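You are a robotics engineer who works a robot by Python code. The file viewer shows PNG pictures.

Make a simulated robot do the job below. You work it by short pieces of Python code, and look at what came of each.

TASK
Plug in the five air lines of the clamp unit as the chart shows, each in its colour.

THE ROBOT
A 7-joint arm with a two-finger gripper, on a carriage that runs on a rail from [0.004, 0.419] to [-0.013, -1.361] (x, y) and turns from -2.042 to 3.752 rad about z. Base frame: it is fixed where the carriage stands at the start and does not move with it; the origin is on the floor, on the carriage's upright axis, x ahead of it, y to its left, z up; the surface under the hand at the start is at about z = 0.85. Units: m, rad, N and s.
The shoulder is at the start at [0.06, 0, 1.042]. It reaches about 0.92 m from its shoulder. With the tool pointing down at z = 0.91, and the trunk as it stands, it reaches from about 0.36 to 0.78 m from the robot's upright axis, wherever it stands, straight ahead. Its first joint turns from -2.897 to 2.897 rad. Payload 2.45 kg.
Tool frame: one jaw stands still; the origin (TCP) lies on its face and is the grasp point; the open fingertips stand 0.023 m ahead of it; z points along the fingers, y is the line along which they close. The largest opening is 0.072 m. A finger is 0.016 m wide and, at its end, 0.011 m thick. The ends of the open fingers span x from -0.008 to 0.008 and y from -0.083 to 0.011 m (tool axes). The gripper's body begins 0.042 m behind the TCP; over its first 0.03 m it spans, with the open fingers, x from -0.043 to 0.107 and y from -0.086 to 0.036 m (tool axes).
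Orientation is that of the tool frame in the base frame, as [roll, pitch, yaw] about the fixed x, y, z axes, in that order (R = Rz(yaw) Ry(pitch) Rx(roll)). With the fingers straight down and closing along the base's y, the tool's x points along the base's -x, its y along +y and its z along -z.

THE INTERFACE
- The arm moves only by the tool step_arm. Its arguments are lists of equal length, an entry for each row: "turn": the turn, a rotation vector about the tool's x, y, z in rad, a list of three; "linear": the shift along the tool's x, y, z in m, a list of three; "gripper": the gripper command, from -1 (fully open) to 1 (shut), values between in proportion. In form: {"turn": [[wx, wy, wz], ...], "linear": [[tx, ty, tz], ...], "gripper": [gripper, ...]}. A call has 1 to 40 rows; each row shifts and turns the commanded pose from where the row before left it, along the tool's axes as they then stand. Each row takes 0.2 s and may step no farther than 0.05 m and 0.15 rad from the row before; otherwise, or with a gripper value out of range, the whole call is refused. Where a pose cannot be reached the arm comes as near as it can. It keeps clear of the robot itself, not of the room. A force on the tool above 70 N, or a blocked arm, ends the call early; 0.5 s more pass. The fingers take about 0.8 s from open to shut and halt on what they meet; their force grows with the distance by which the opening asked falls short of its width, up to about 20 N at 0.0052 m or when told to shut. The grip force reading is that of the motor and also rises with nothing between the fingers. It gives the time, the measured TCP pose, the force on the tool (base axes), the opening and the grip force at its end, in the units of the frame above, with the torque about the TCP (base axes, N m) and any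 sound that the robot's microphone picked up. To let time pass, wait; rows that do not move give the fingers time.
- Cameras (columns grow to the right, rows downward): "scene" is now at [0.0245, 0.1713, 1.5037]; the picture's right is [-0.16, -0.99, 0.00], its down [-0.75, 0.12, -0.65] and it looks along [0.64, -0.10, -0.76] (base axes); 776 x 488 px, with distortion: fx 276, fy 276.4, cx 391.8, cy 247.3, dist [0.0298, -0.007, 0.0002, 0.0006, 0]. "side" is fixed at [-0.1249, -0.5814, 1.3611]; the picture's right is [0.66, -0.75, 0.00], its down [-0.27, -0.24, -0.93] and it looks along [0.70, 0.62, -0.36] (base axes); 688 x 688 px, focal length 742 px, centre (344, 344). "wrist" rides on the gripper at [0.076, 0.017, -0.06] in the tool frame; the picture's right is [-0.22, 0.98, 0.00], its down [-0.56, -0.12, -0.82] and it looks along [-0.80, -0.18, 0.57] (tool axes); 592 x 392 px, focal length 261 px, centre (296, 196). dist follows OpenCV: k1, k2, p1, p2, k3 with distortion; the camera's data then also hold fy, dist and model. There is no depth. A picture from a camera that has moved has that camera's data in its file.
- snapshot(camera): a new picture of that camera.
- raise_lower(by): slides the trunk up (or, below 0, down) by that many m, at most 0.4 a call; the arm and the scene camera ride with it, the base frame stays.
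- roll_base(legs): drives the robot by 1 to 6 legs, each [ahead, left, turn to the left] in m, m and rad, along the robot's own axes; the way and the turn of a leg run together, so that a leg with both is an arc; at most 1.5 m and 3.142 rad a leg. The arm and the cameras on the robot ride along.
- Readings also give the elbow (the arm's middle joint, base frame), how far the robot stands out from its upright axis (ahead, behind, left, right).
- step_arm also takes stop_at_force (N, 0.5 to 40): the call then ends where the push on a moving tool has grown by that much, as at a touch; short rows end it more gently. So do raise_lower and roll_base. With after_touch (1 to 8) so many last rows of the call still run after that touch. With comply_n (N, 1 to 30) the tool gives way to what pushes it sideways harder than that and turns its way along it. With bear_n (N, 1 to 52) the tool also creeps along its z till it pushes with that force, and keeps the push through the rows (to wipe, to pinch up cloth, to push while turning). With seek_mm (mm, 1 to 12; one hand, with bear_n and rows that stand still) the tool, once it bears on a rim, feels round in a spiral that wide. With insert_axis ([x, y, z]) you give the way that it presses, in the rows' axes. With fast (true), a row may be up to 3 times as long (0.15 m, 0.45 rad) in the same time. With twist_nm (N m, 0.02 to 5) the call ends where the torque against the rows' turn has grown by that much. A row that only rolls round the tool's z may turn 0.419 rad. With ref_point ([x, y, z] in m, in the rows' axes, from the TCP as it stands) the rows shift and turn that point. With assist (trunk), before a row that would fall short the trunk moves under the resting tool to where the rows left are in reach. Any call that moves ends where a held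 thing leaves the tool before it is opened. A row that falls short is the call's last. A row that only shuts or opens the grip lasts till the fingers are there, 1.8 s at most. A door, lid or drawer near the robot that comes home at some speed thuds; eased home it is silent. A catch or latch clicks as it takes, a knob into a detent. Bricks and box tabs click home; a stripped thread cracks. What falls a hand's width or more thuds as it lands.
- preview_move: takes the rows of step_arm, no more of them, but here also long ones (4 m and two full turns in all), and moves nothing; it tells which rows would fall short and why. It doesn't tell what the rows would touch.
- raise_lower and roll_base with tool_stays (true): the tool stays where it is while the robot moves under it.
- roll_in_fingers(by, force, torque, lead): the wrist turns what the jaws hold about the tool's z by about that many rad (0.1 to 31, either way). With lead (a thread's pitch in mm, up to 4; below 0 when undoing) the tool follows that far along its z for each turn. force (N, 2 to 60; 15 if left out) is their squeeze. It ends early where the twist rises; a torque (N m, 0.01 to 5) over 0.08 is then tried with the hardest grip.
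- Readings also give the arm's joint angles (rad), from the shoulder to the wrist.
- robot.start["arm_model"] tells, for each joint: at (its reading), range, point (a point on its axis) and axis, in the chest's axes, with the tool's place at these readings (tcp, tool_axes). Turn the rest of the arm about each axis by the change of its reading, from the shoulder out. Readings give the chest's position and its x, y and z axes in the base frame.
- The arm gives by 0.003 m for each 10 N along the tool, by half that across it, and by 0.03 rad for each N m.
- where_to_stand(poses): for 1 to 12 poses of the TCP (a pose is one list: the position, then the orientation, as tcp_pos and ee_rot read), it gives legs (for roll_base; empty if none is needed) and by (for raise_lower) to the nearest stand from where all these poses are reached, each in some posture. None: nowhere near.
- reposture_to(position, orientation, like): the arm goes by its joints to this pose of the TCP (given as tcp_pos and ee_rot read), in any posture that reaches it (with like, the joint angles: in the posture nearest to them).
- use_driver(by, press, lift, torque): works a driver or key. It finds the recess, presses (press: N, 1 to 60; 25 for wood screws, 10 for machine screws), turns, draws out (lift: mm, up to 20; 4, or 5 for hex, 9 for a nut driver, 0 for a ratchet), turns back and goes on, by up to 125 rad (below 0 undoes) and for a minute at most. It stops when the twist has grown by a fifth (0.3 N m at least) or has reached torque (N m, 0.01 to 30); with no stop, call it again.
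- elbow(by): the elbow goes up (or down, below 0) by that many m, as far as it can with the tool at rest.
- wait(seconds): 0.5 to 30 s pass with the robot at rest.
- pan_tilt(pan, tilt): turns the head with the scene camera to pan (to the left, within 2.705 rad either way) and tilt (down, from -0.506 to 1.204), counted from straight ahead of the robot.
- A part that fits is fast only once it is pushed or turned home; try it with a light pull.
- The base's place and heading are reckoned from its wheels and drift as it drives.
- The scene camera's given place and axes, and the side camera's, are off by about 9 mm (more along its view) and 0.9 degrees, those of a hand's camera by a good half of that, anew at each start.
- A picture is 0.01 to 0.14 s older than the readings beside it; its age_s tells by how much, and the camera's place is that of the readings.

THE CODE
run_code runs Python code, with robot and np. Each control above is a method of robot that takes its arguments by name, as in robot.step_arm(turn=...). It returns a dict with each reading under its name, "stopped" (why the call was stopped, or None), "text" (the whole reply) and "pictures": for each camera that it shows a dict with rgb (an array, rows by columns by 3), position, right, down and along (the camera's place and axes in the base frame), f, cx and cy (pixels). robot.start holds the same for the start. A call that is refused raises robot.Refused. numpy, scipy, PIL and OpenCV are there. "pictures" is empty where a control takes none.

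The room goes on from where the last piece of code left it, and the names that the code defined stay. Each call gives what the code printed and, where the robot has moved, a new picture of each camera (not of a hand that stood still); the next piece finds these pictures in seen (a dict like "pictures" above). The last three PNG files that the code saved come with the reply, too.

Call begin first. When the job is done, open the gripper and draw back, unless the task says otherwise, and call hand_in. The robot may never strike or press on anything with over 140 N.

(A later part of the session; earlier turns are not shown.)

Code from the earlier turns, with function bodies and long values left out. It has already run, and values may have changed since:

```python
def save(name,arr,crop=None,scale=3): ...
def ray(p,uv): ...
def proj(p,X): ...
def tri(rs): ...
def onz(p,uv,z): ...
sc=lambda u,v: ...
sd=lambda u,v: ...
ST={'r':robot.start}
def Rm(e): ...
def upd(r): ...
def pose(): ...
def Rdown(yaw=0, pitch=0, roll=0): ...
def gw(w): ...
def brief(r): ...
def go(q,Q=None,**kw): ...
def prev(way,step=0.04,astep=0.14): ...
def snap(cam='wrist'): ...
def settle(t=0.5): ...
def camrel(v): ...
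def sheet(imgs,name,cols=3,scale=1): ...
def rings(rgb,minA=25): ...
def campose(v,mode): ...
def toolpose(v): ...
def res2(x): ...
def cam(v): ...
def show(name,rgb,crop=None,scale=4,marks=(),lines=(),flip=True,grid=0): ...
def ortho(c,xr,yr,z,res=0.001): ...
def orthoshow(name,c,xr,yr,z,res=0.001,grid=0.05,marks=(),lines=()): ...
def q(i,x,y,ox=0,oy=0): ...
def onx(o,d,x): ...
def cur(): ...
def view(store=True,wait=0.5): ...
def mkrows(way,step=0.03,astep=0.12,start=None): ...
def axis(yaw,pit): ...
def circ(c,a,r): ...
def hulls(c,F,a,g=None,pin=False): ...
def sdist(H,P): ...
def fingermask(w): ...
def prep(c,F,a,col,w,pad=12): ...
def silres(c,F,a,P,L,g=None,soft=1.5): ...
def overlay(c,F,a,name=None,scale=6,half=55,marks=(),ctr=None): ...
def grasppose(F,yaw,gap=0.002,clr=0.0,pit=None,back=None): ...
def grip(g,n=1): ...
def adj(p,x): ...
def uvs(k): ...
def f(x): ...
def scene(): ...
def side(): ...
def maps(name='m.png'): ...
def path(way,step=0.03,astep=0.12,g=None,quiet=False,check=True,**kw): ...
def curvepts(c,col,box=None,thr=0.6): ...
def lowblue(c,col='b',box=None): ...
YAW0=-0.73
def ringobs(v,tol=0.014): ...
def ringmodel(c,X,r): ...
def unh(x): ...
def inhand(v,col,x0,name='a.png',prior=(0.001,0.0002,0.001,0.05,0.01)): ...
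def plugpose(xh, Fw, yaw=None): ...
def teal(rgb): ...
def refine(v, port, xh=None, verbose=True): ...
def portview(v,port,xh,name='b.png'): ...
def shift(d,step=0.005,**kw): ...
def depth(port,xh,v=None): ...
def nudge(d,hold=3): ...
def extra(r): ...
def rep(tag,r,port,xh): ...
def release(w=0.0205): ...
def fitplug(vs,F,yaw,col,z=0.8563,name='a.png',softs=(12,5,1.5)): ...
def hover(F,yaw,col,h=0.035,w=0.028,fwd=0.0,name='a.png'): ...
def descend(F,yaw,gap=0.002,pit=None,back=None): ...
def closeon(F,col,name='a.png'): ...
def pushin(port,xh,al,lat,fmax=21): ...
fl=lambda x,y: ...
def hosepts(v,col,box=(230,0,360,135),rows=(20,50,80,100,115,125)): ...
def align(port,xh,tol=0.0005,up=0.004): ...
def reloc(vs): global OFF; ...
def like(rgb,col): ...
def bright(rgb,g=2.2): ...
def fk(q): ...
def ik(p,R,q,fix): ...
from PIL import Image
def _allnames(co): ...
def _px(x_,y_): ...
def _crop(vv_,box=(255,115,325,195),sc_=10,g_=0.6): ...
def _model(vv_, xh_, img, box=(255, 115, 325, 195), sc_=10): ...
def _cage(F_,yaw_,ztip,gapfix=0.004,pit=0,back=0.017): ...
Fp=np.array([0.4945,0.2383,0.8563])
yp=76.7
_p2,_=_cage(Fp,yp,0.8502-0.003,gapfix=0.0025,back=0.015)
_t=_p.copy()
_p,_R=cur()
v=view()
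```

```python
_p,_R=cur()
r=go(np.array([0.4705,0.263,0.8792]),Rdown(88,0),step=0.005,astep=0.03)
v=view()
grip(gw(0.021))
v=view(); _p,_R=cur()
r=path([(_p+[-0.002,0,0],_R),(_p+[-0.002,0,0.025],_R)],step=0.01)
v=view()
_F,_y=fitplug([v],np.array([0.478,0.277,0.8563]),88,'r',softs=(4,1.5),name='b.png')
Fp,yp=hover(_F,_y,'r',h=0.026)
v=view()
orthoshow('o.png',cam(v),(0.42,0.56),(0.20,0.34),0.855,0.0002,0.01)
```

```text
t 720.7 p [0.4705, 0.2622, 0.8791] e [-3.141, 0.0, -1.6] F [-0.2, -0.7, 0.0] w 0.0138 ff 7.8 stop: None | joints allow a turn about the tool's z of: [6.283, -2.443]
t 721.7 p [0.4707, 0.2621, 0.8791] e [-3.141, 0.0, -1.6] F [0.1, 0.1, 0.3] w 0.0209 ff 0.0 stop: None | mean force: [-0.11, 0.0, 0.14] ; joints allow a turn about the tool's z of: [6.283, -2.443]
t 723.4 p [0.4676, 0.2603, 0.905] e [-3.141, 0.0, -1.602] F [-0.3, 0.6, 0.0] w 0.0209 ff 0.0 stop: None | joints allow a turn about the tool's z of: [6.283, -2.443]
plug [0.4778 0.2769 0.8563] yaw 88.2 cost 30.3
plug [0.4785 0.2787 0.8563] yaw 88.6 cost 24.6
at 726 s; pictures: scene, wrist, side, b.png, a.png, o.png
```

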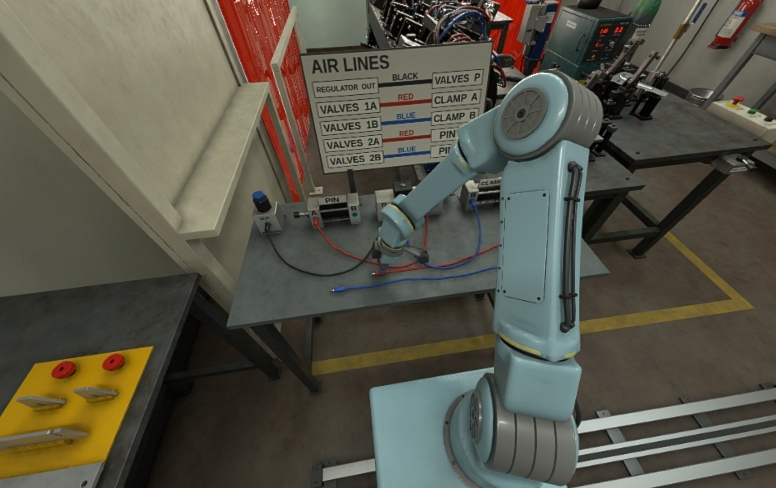

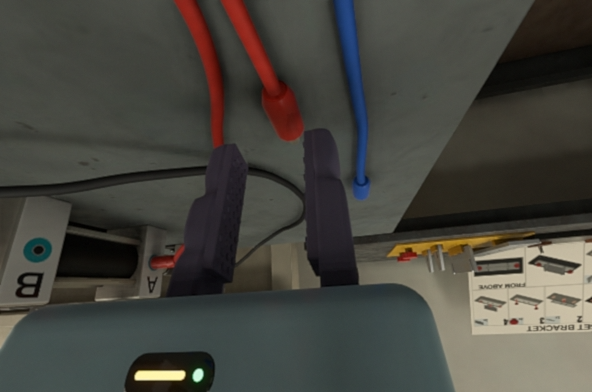

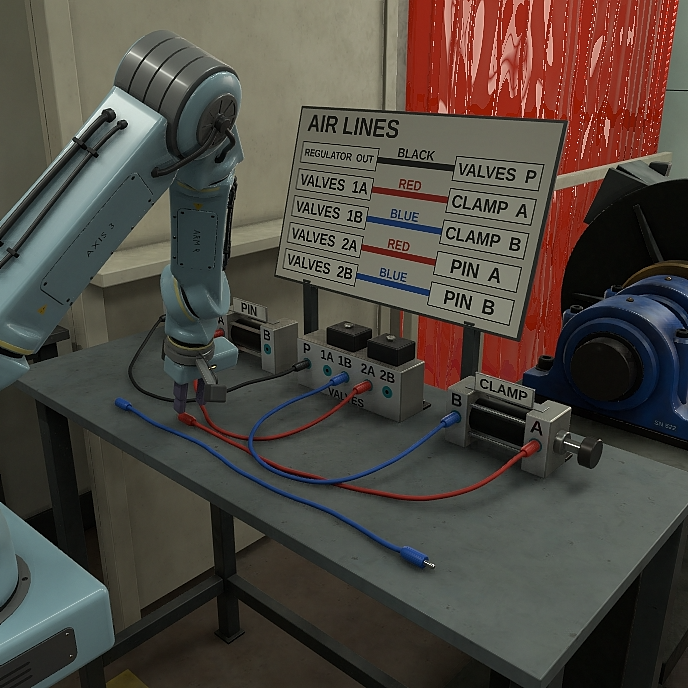

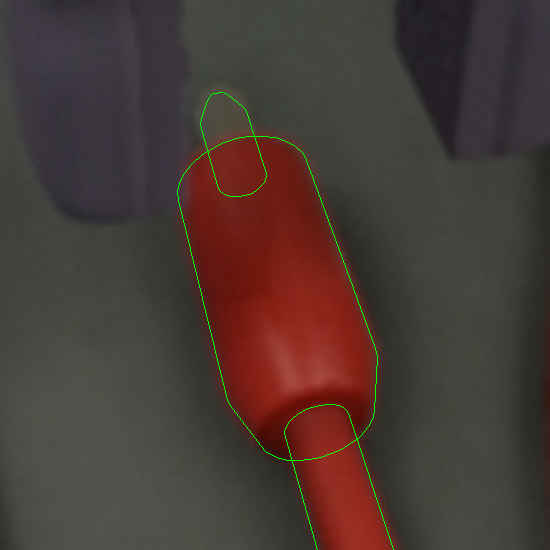

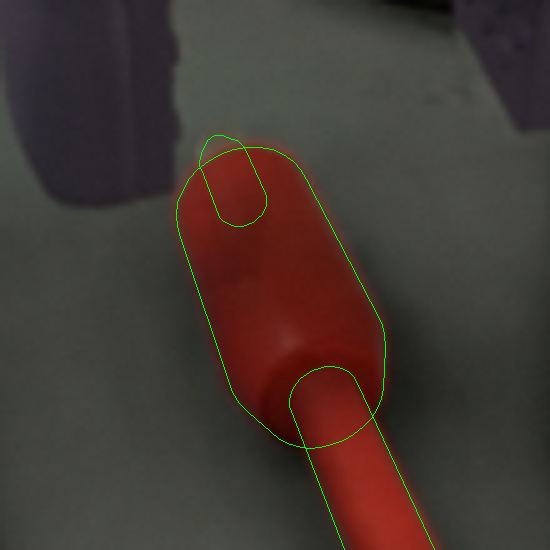

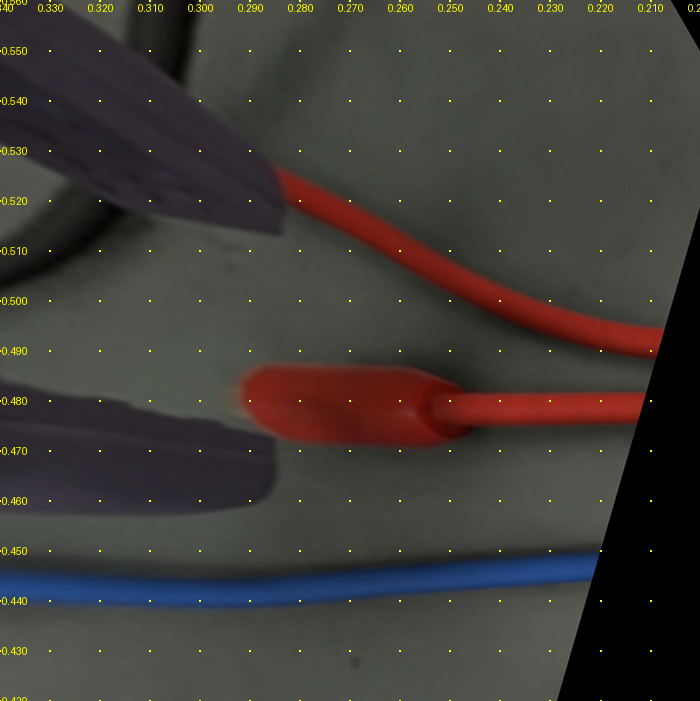

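```python
grip(gw(0.020))
v=view()
if descend(Fp,yp):
    xe,xf,vg=closeon(Fp,'r')
    print(xe,xf)
maps()
```

```text
t 726.4 p [0.468, 0.2536, 0.8999] e [-3.141, 0.284, -1.603] F [0.6, -0.2, -1.2] w 0.0198 ff 0.0 stop: None | mean force: [-0.24, -0.14, -0.16] ; joints allow a turn about the tool's z of: [6.283, -2.443]
before touch [ 0.473  -2.2631  4.1432]
t 731.8 p [0.4693, 0.2542, 0.8736] e [3.141, 0.275, -1.595] F [0.0, -0.7, -0.7] w 0.0198 ff 0.0 stop: stopped in row 9: the force on the tool changed by as much as was asked; the commanded pose now lies on the row's line, as far along as the tool got | joints allow a turn about the tool's z of: [5.934, -2.618] ; stopped in row 9: the force on the tool changed by as much as was asked; the commanded pose now lies on the row's line, as far along as the tool got
at touch [ 0.6168 -0.7602  0.074 ]
t 733.0 p [0.4694, 0.2538, 0.8736] e [3.141, 0.287, -1.596] F [0.3, 0.0, -0.7] w 0.0136 ff 20.2 stop: None | mean force: [0.23, 0.34, 0.02] ; joints allow a turn about the tool's z of: [5.934, -2.618]
expected in hand [-0.0191 -0.0068  0.0241] 16.33086703017415
in hand F [-0.0187 -0.0066  0.0239] pitch 16.2 yaw 0.0 cost 8.9
[-0.0191 -0.0068  0.0241  0.285   0.    ] [-0.0187 -0.0066  0.0239  0.2824  0.    ]
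at 733 s; pictures: scene, wrist, side, a.png, m.png
```

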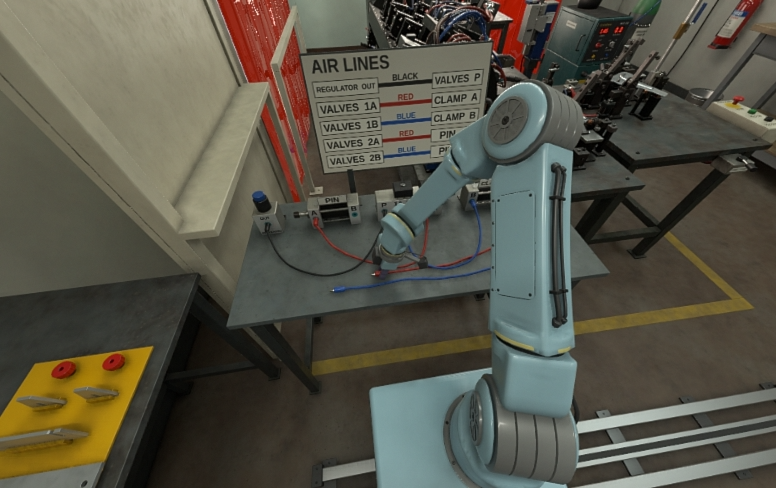

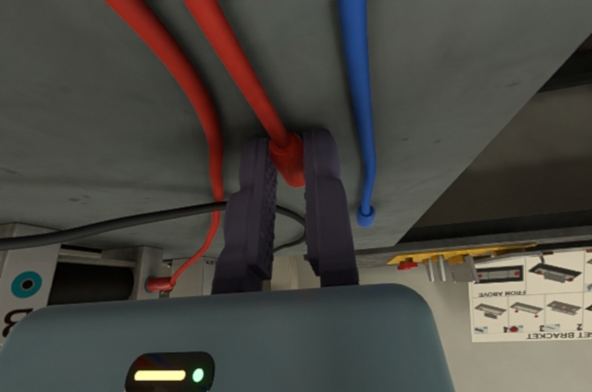

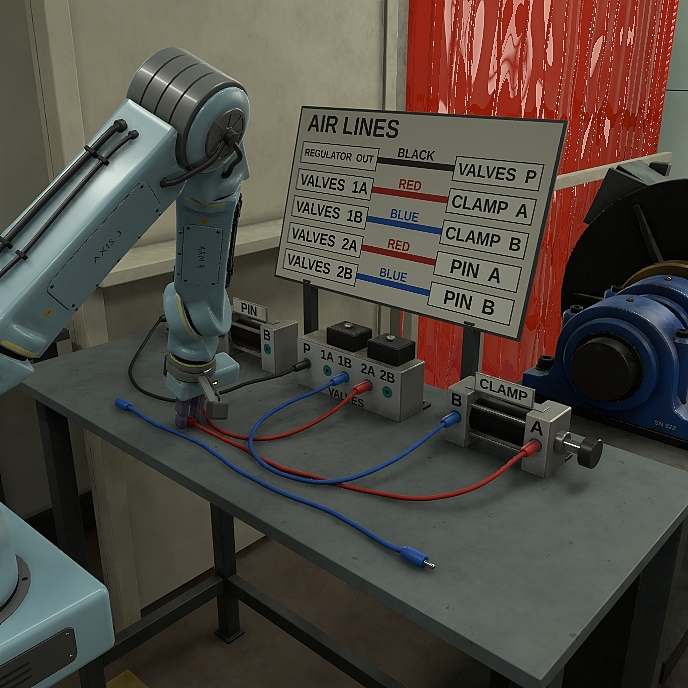

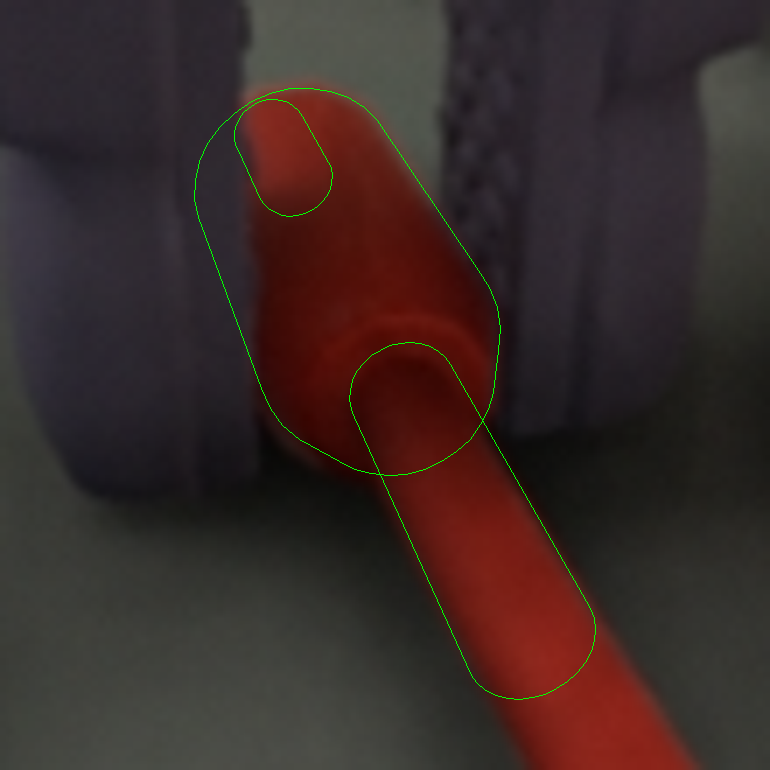

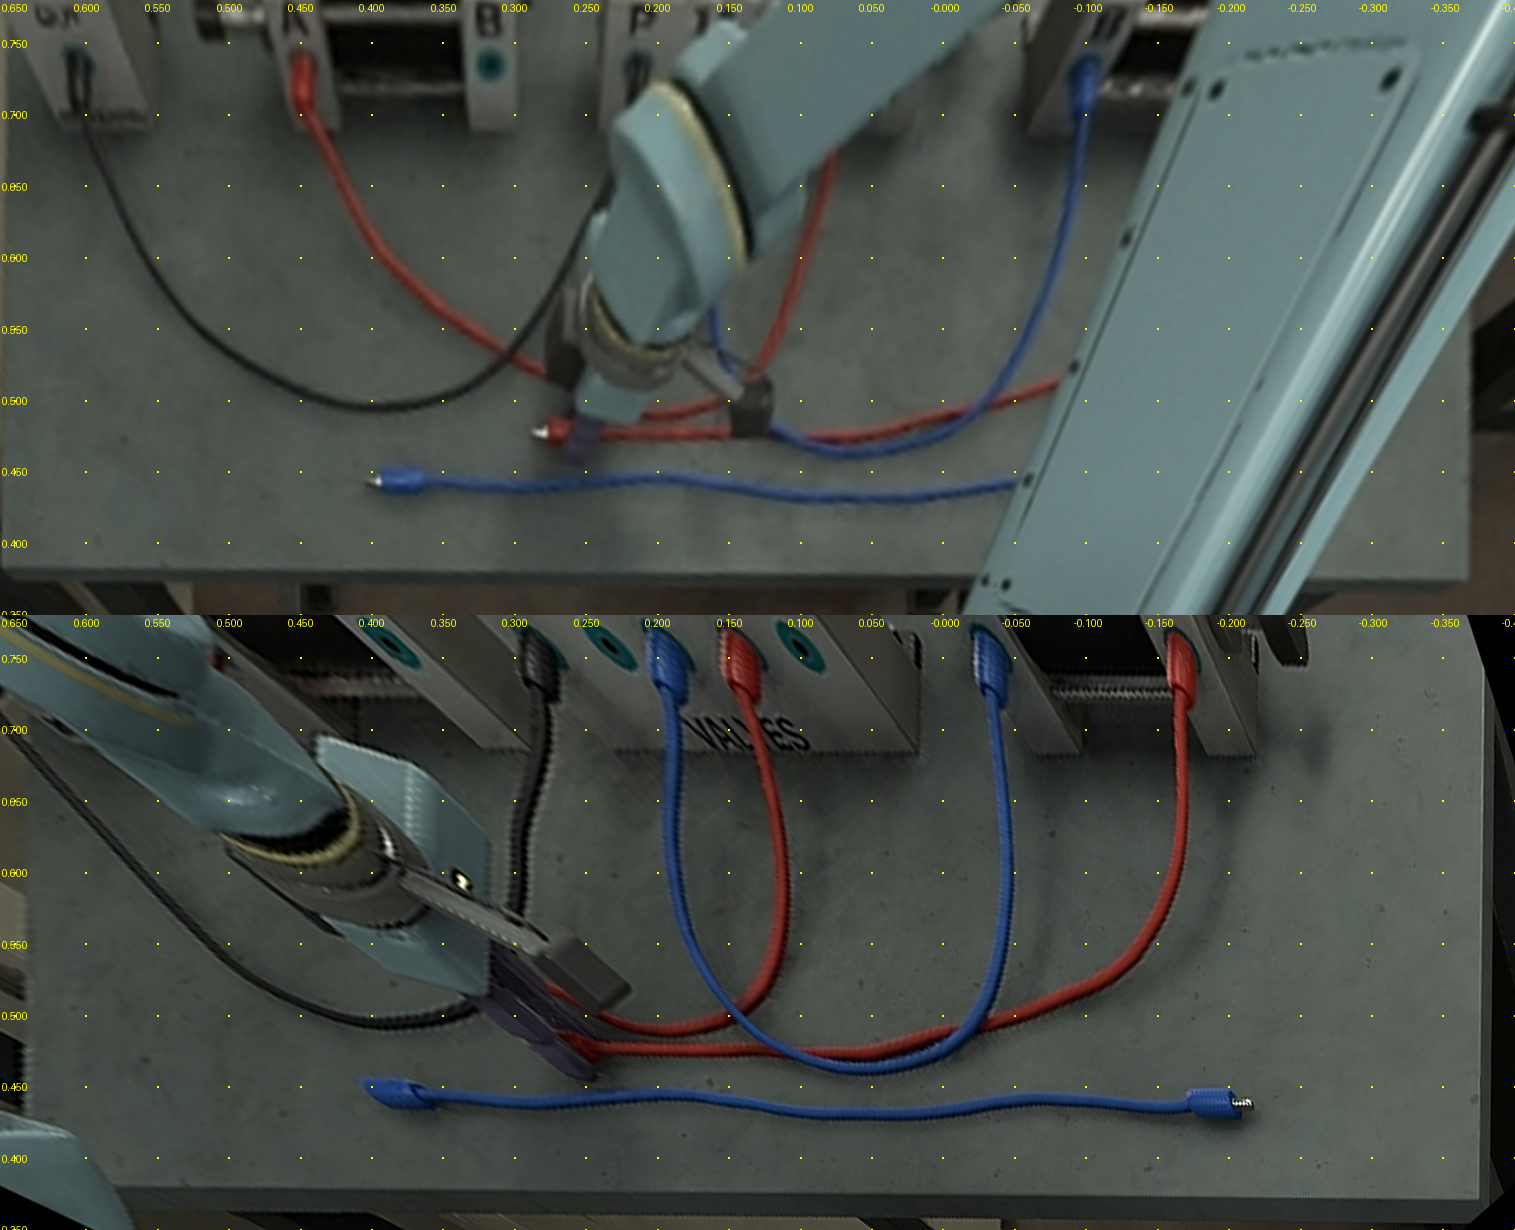

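```python
xh=np.array([-0.0187,-0.0067,0.0240,np.radians(16.2),0])
v=view(); _p,_R=cur()
r=path([(_p+[0,-0.003,0.035],_R),(np.array([0.52,0.232,0.92]),Rdown(58,16)),(np.array([0.57,0.205,0.928]),Rdown(22,16)),(np.array([0.605,0.188,0.928]),Rdown(YAW0,16))],step=0.012,astep=0.07)
v=view(); reloc([v])
_x=inhand(v,'r',xh,name='c.png')
maps()
```

```text
t 739.6 p [0.6046, 0.1893, 0.9294] e [-3.138, 0.279, 3.133] F [0.0, -1.2, -0.3] w 0.0136 ff 20.0 stop: None | joints allow a turn about the tool's z of: [4.189, -3.84]
['PINB', '2B'] [0.3369 0.3693 0.1089]
OFF [0.0003 0.0004 0.    ]
in hand F [-0.0178 -0.0067  0.0234] pitch 16.2 yaw 0.0 cost 16.9
at 740 s; pictures: scene, wrist, side, c.png, m.png
```

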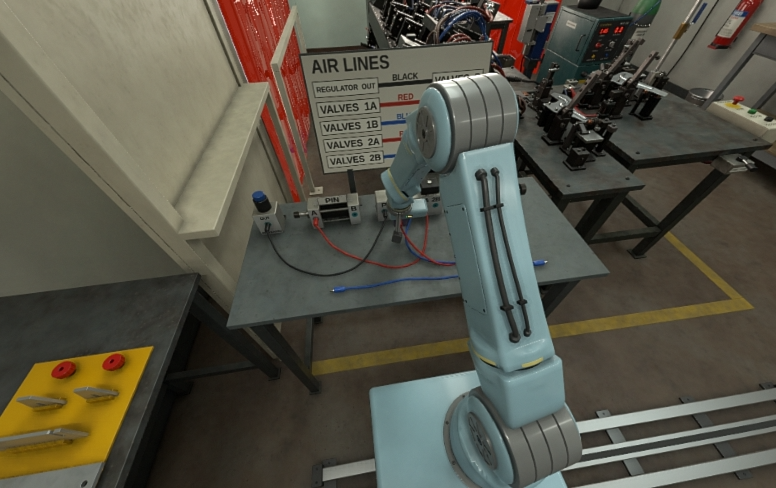

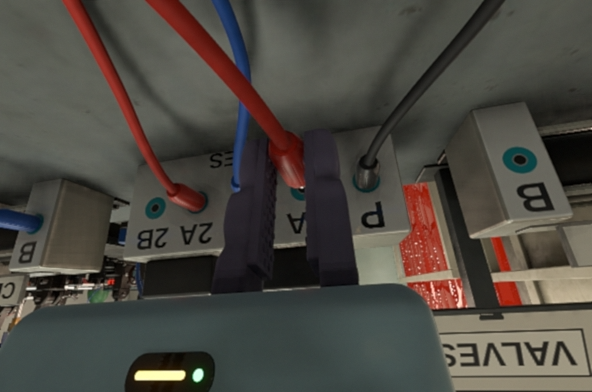

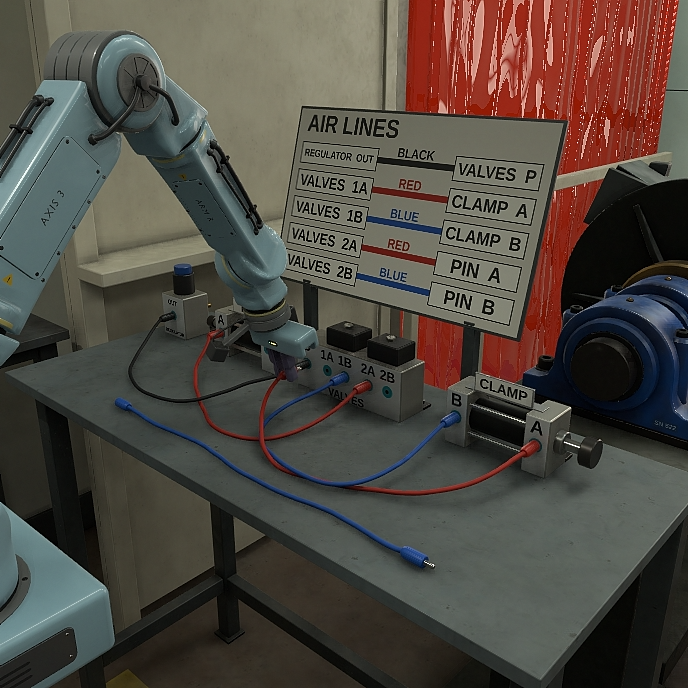

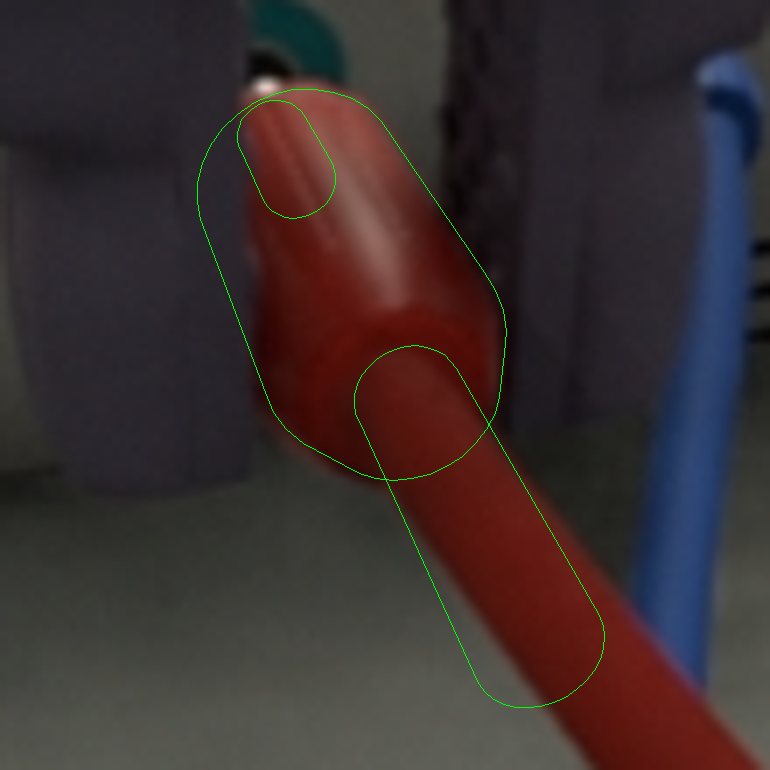

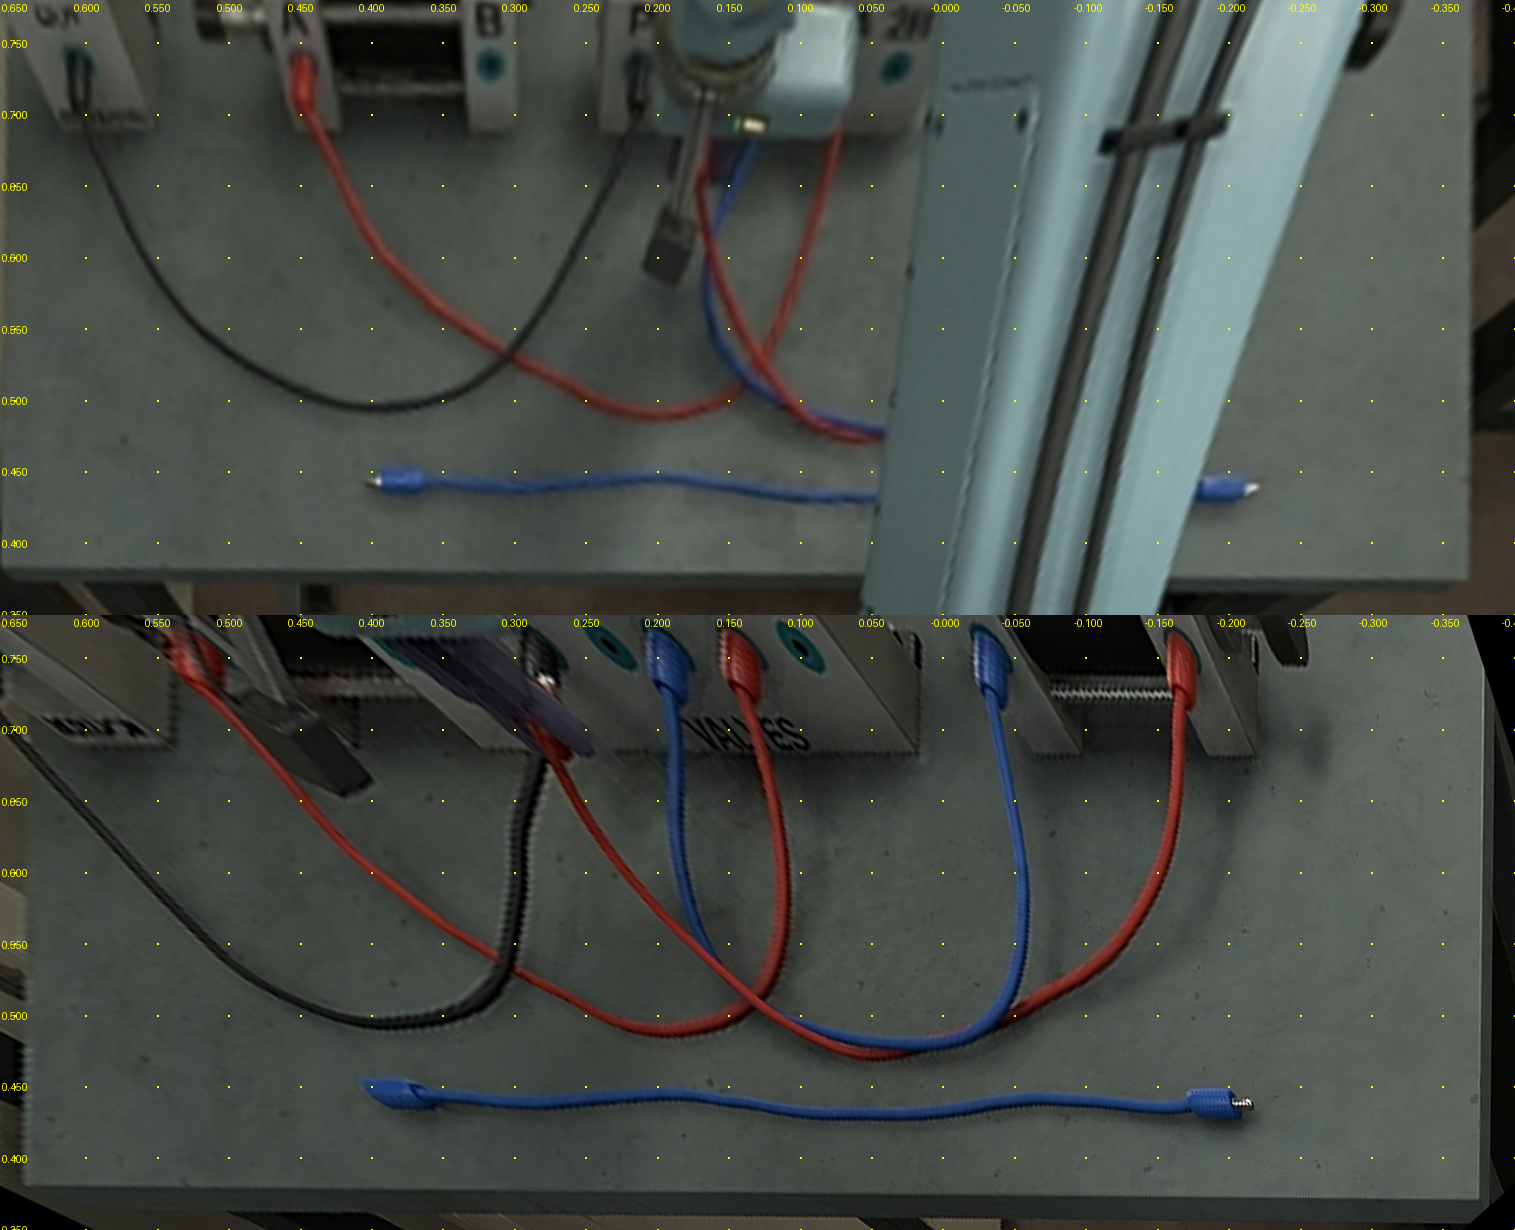

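```python
xh=np.array([-0.0183,-0.0067,0.0237,np.radians(16.2),0])
al,lat=align('1A',xh)
print(al,lat)
```

```text
pose correction [-0.0002  0.0001 -0.0002  0.0001 -0.0001  0.0003] rings ['2B']
tip - port: along -0.0119 lateral [-0.0003 -0.0005] axis [ 0.9998 -0.0179 -0.0049]
pose correction [ 0.0003 -0.0001  0.0002  0.0003  0.0002  0.0002] rings ['2B']
tip - port: along -0.0071 lateral [-0.      0.0003] axis [ 0.9998 -0.0174 -0.0049]
-0.007058021142064437 [-0.     -0.      0.0003]
at 745 s; pictures: scene, wrist, side, a.png, b.png
```

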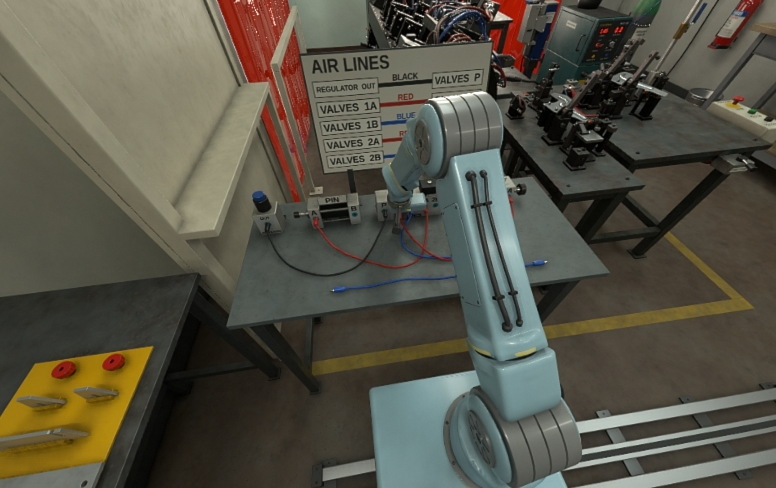

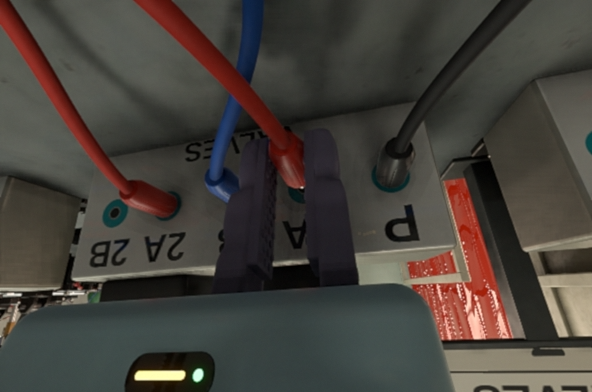

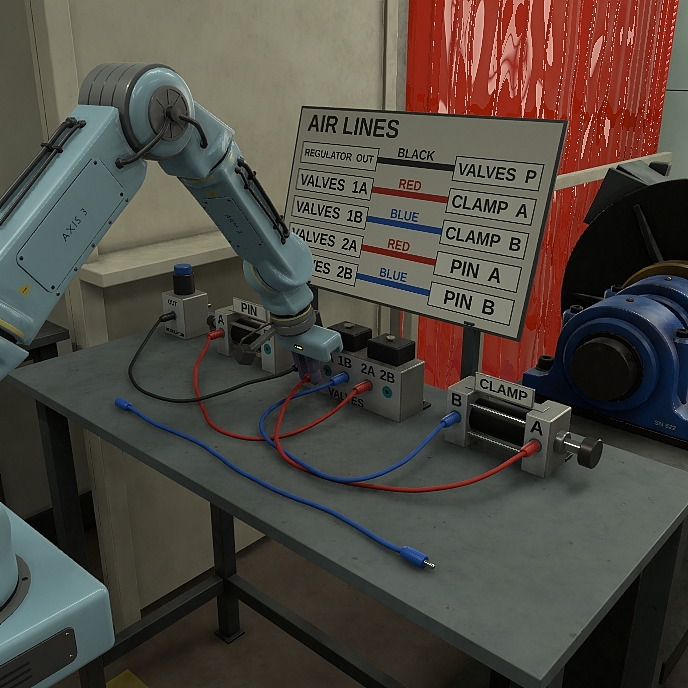

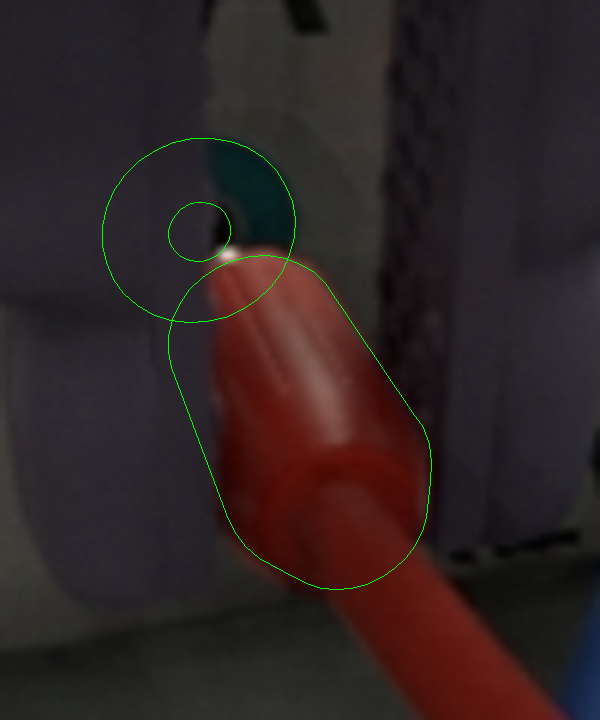

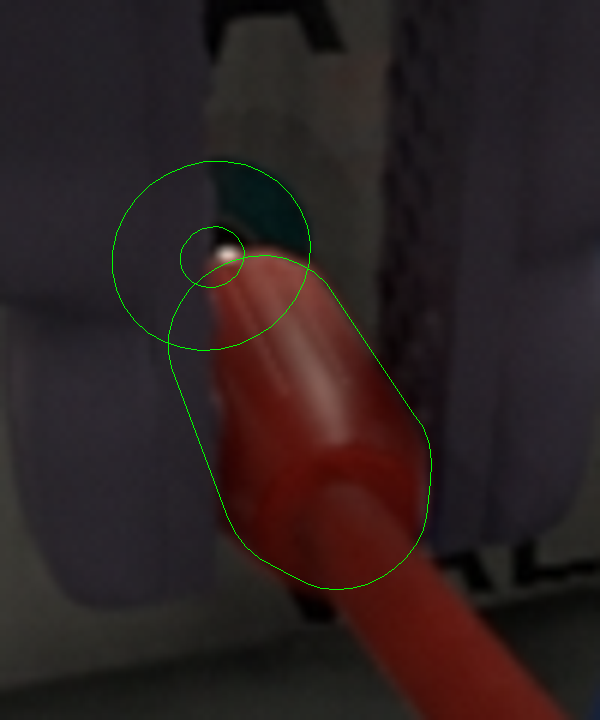

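```python
ok=pushin('1A',xh,al,lat)
print(ok)
```

```text
in [-13.7   1.5  -0.5] [-0.24  0.31  0.01] 0.0136 {} 
in [-12.7  -0.1   1. ] [-0.13  0.04 -0.25] 0.0136 {} 
in [-11.5   0.   -0.3] [-0.66 -0.57 -0.57] 0.0136 {} 
in [-10.4  -0.5   1.4] [-1.34  0.01 -0.47] 0.0136 {} 
in [-10.    0.1   0.3] [-2.87 -1.   -0.4 ] 0.0136 {} 
in [-9.8 -0.   0.4] [-2.96 -0.39 -2.24] 0.0136 {} 
in [-8.2 -0.4  0.1] [-4.81  0.1  -2.27] 0.0136 {} 
in [-8.  -0.3 -0.7] [-4.63 -0.41 -0.35] 0.0136 {} 
in [-7.8 -0.3 -0.6] [-6.14 -1.61 -1.4 ] 0.0136 {} 
in [-5.3 -0.2 -0.1] [-7.52 -1.33  0.18] 0.0136 {} 
in [-5.1 -0.2 -0.1] [-8.67 -1.29  0.43] 0.0136 {} 
in [-6.2  0.2  0.1] [-10.41  -0.82   0.78] 0.0136 {} 
in [-5.9  0.2  0.1] [-11.83  -1.51   1.37] 0.0136 {} 
in [-4.9 -0.7  0.4] [-13.82  -1.04   0.46] 0.0136 {} 
in [-1.9 -0.3 -1.1] [-10.17  -1.33  -0.22] 0.0136 {} 
in [-1.7 -1.1 -0.2] [-10.13  -1.07   0.26] 0.0136 {'heard': 'snap'} 
in [-1.9 -0.3 -0.1] [-11.21   0.06   0.45] 0.0136 {} 
in [-1.8 -0.2 -0. ] [-14.85  -1.26   0.99] 0.0136 {} 
in [-1.8 -0.3 -0. ] [-17.63  -1.46   0.64] 0.0136 {} 
back [-1.8 -0.2 -0. ] [-12.14  -1.67  -0.19] 0.0136 {} 
back [-1.8 -0.2 -0.1] [-9.4  -2.37  0.  ] 0.0136 {} 
back [-1.7 -0.2 -0. ] [-3.33 -0.8  -0.43] 0.0136 {} 
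back [-1.8 -0.3 -0.1] [-0.86 -0.52 -0.65] 0.0136 {} 
back [-1.9 -0.3 -0.1] [ 4.92 -0.58 -0.45] 0.0136 {} 
moved under pull 0.00013103768503749946
relax [-1.9 -0.3 -0.1] [-0.19 -0.42  0.16] 0.0136 {} 
True
at 763 s; pictures: scene, wrist, side
```

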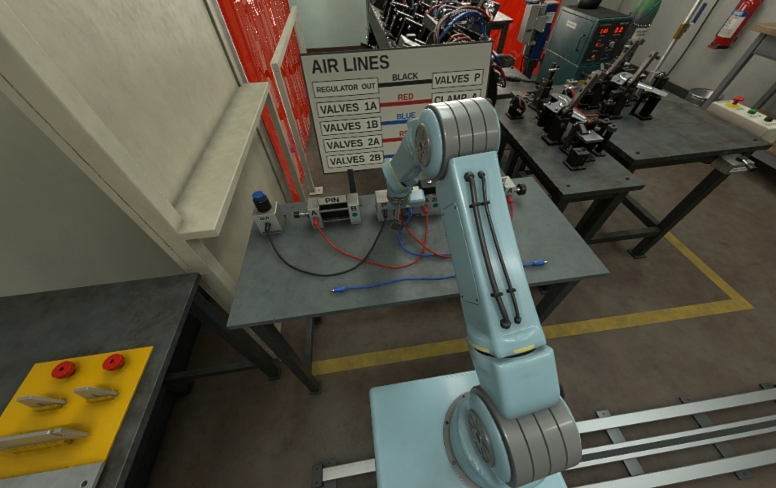

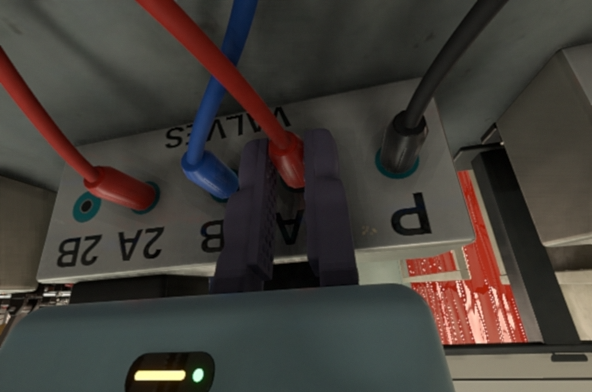

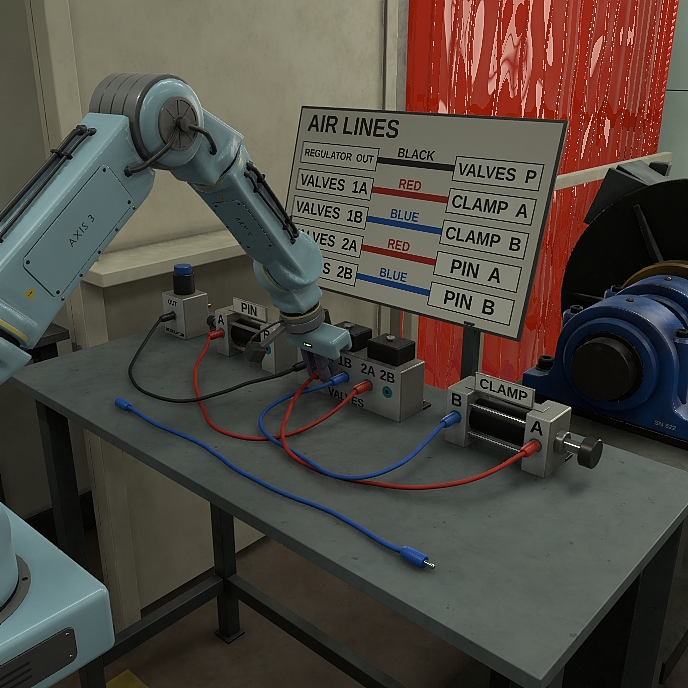

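```python
release(0.0195)
v=view()
Image.fromarray(np.clip(255*(v['pic']['rgb']/255.)**0.75,0,255).astype(np.uint8)).crop((100,20,440,220)).resize((1190,700),Image.BICUBIC).rotate(180).save('c.png')
maps()
```

```text
t 764.0 p [0.6666, 0.1804, 0.9122] e [3.137, 0.285, 3.124] F [-0.8, -0.1, 0.2] w 0.0197 ff 0.1 stop: None | mean force: [0.04, 0.03, -0.11] ; joints allow a turn about the tool's z of: [4.189, -3.665]
t 766.8 p [0.6444, 0.1836, 0.9608] e [3.137, 0.285, 3.124] F [0.2, 0.5, 0.7] w 0.0197 ff 0.0 stop: None | joints allow a turn about the tool's z of: [4.363, -3.665]
at 767 s; pictures: scene, wrist, side, c.png, m.png
```

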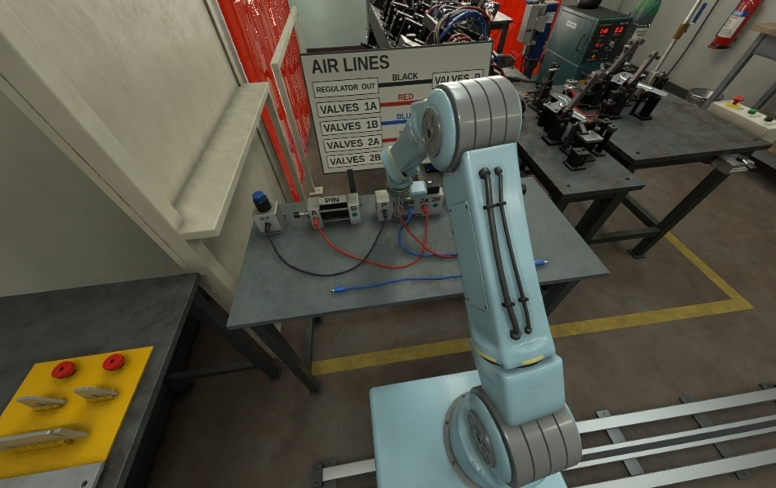

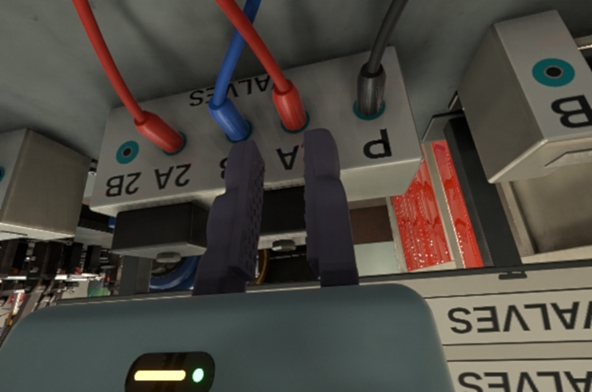

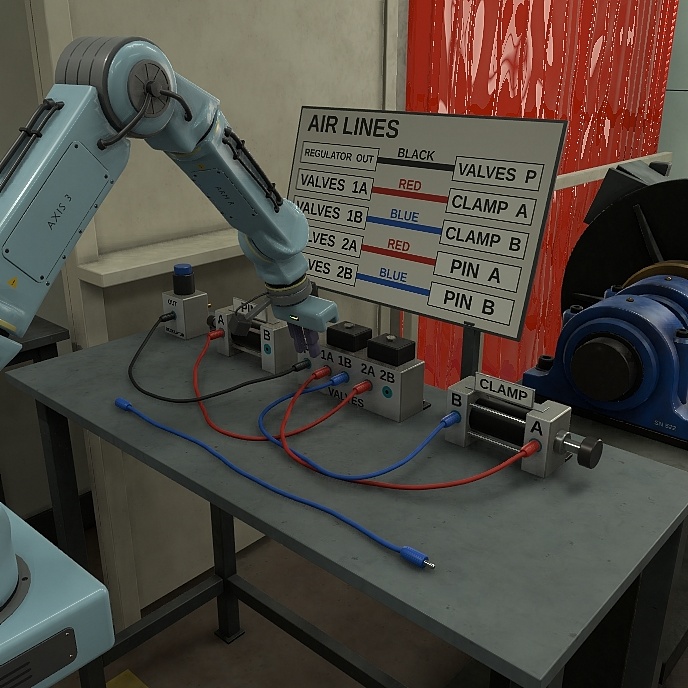

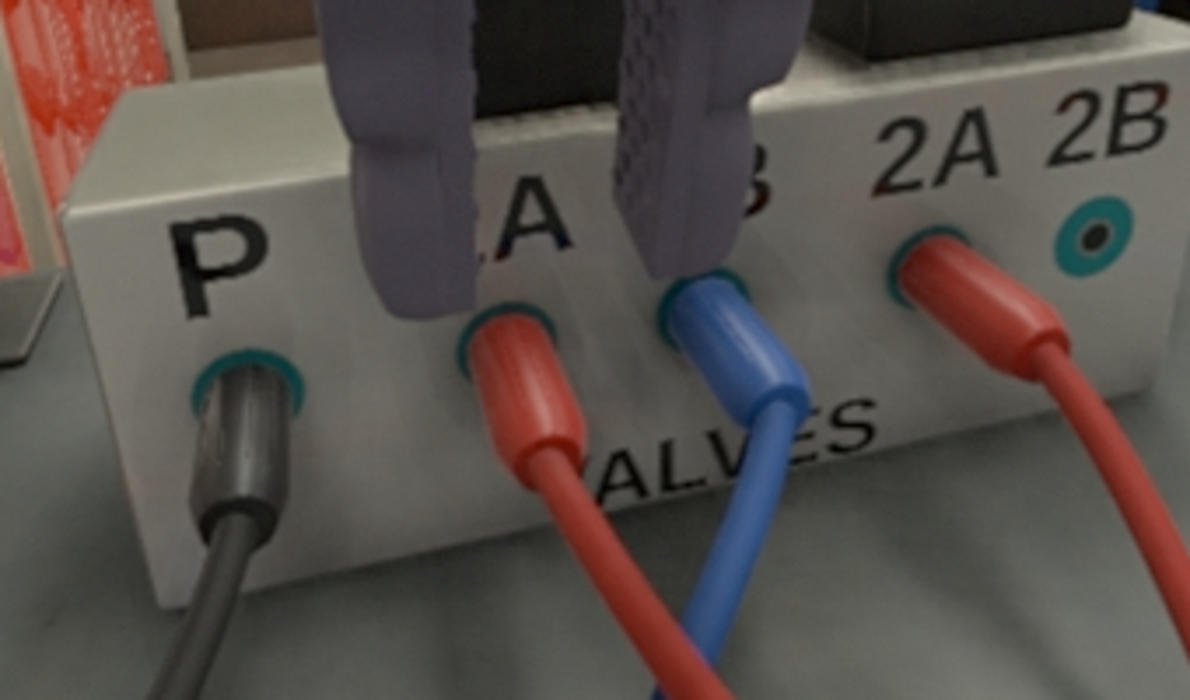

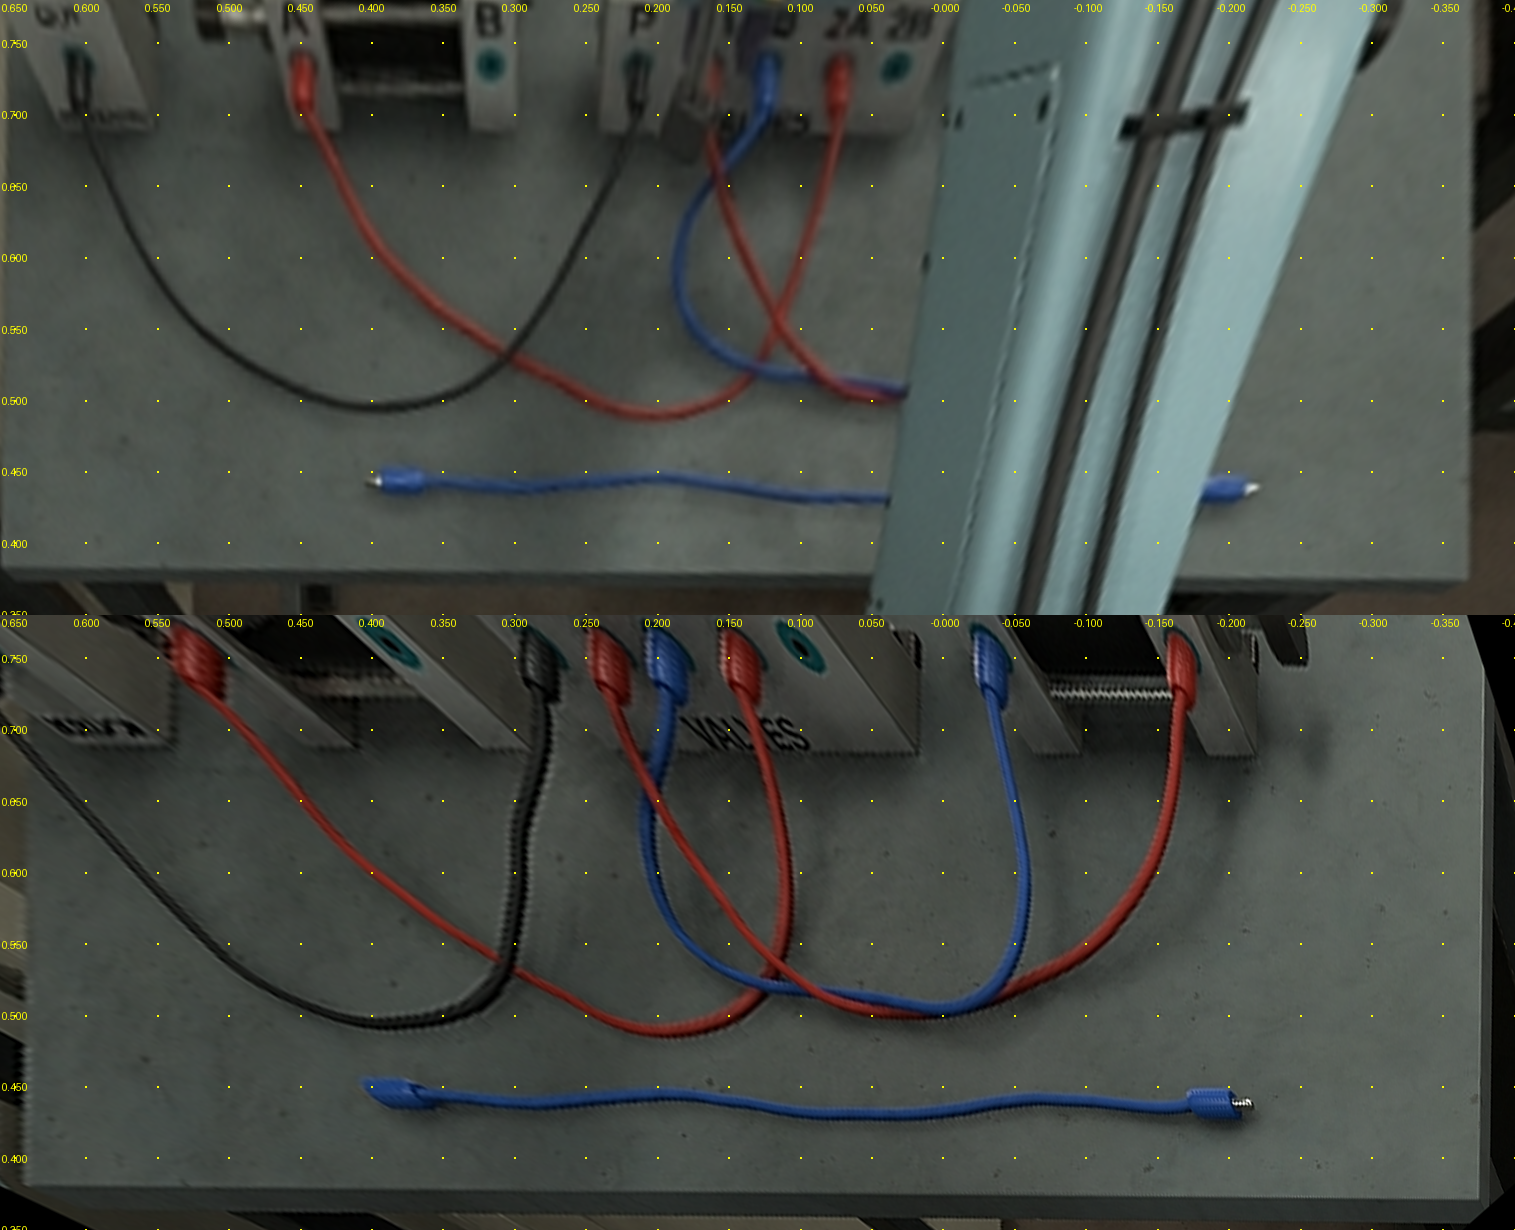

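```python
v=view()
r=path([(np.array([0.58,0.19,0.975]),Rdown(0,14))],g=gw(0.028))
r=upd(robot.roll_base(legs=[[0,0.09,0]])); print(ST['r']['robot x, y, heading'])
v=view(); print(cur()); reloc([v])
r=path([(np.array([0.50,0.33,0.965]),Rdown(50,14)),(np.array([0.44,0.365,0.945]),Rdown(90,14))])
v=view()
Fp,yp=fitplug([v],np.array([0.444,0.394,0.8563]),90,'b',name='b.png')
Fp,yp=hover(Fp,yp,'b',h=0.026)
```

```text
t 768.9 p [0.5791, 0.1897, 0.9742] e [-3.14, 0.246, 3.14] F [0.1, 1.2, -0.8] w 0.0276 ff 0.1 stop: None | joints allow a turn about the tool's z of: [5.061, -3.665]
[0.0032, 0.2033, -0.002]
(array([0.5807, 0.2831, 0.9749]), array([[-0.97  ,  0.0003,  0.2429],
       [ 0.0004,  1.    ,  0.0001],
       [-0.2429,  0.0002, -0.97  ]]))
['PINB', '2B'] [ 0.1359 -0.3183 -0.1198]
OFF [ 0.0001 -0.0003 -0.    ]
t 773.6 p [0.4406, 0.3659, 0.9449] e [-3.139, 0.243, -1.565] F [-0.3, -0.6, 0.4] w 0.0276 ff 0.1 stop: None | joints allow a turn about the tool's z of: [6.283, -2.443]
plug [0.4429 0.395  0.8563] yaw 90.2 cost 34.1
plug [0.4422 0.3948 0.8563] yaw 90.0 cost 14.2
at 776 s; pictures: scene, wrist, side, b.png, a.png
```

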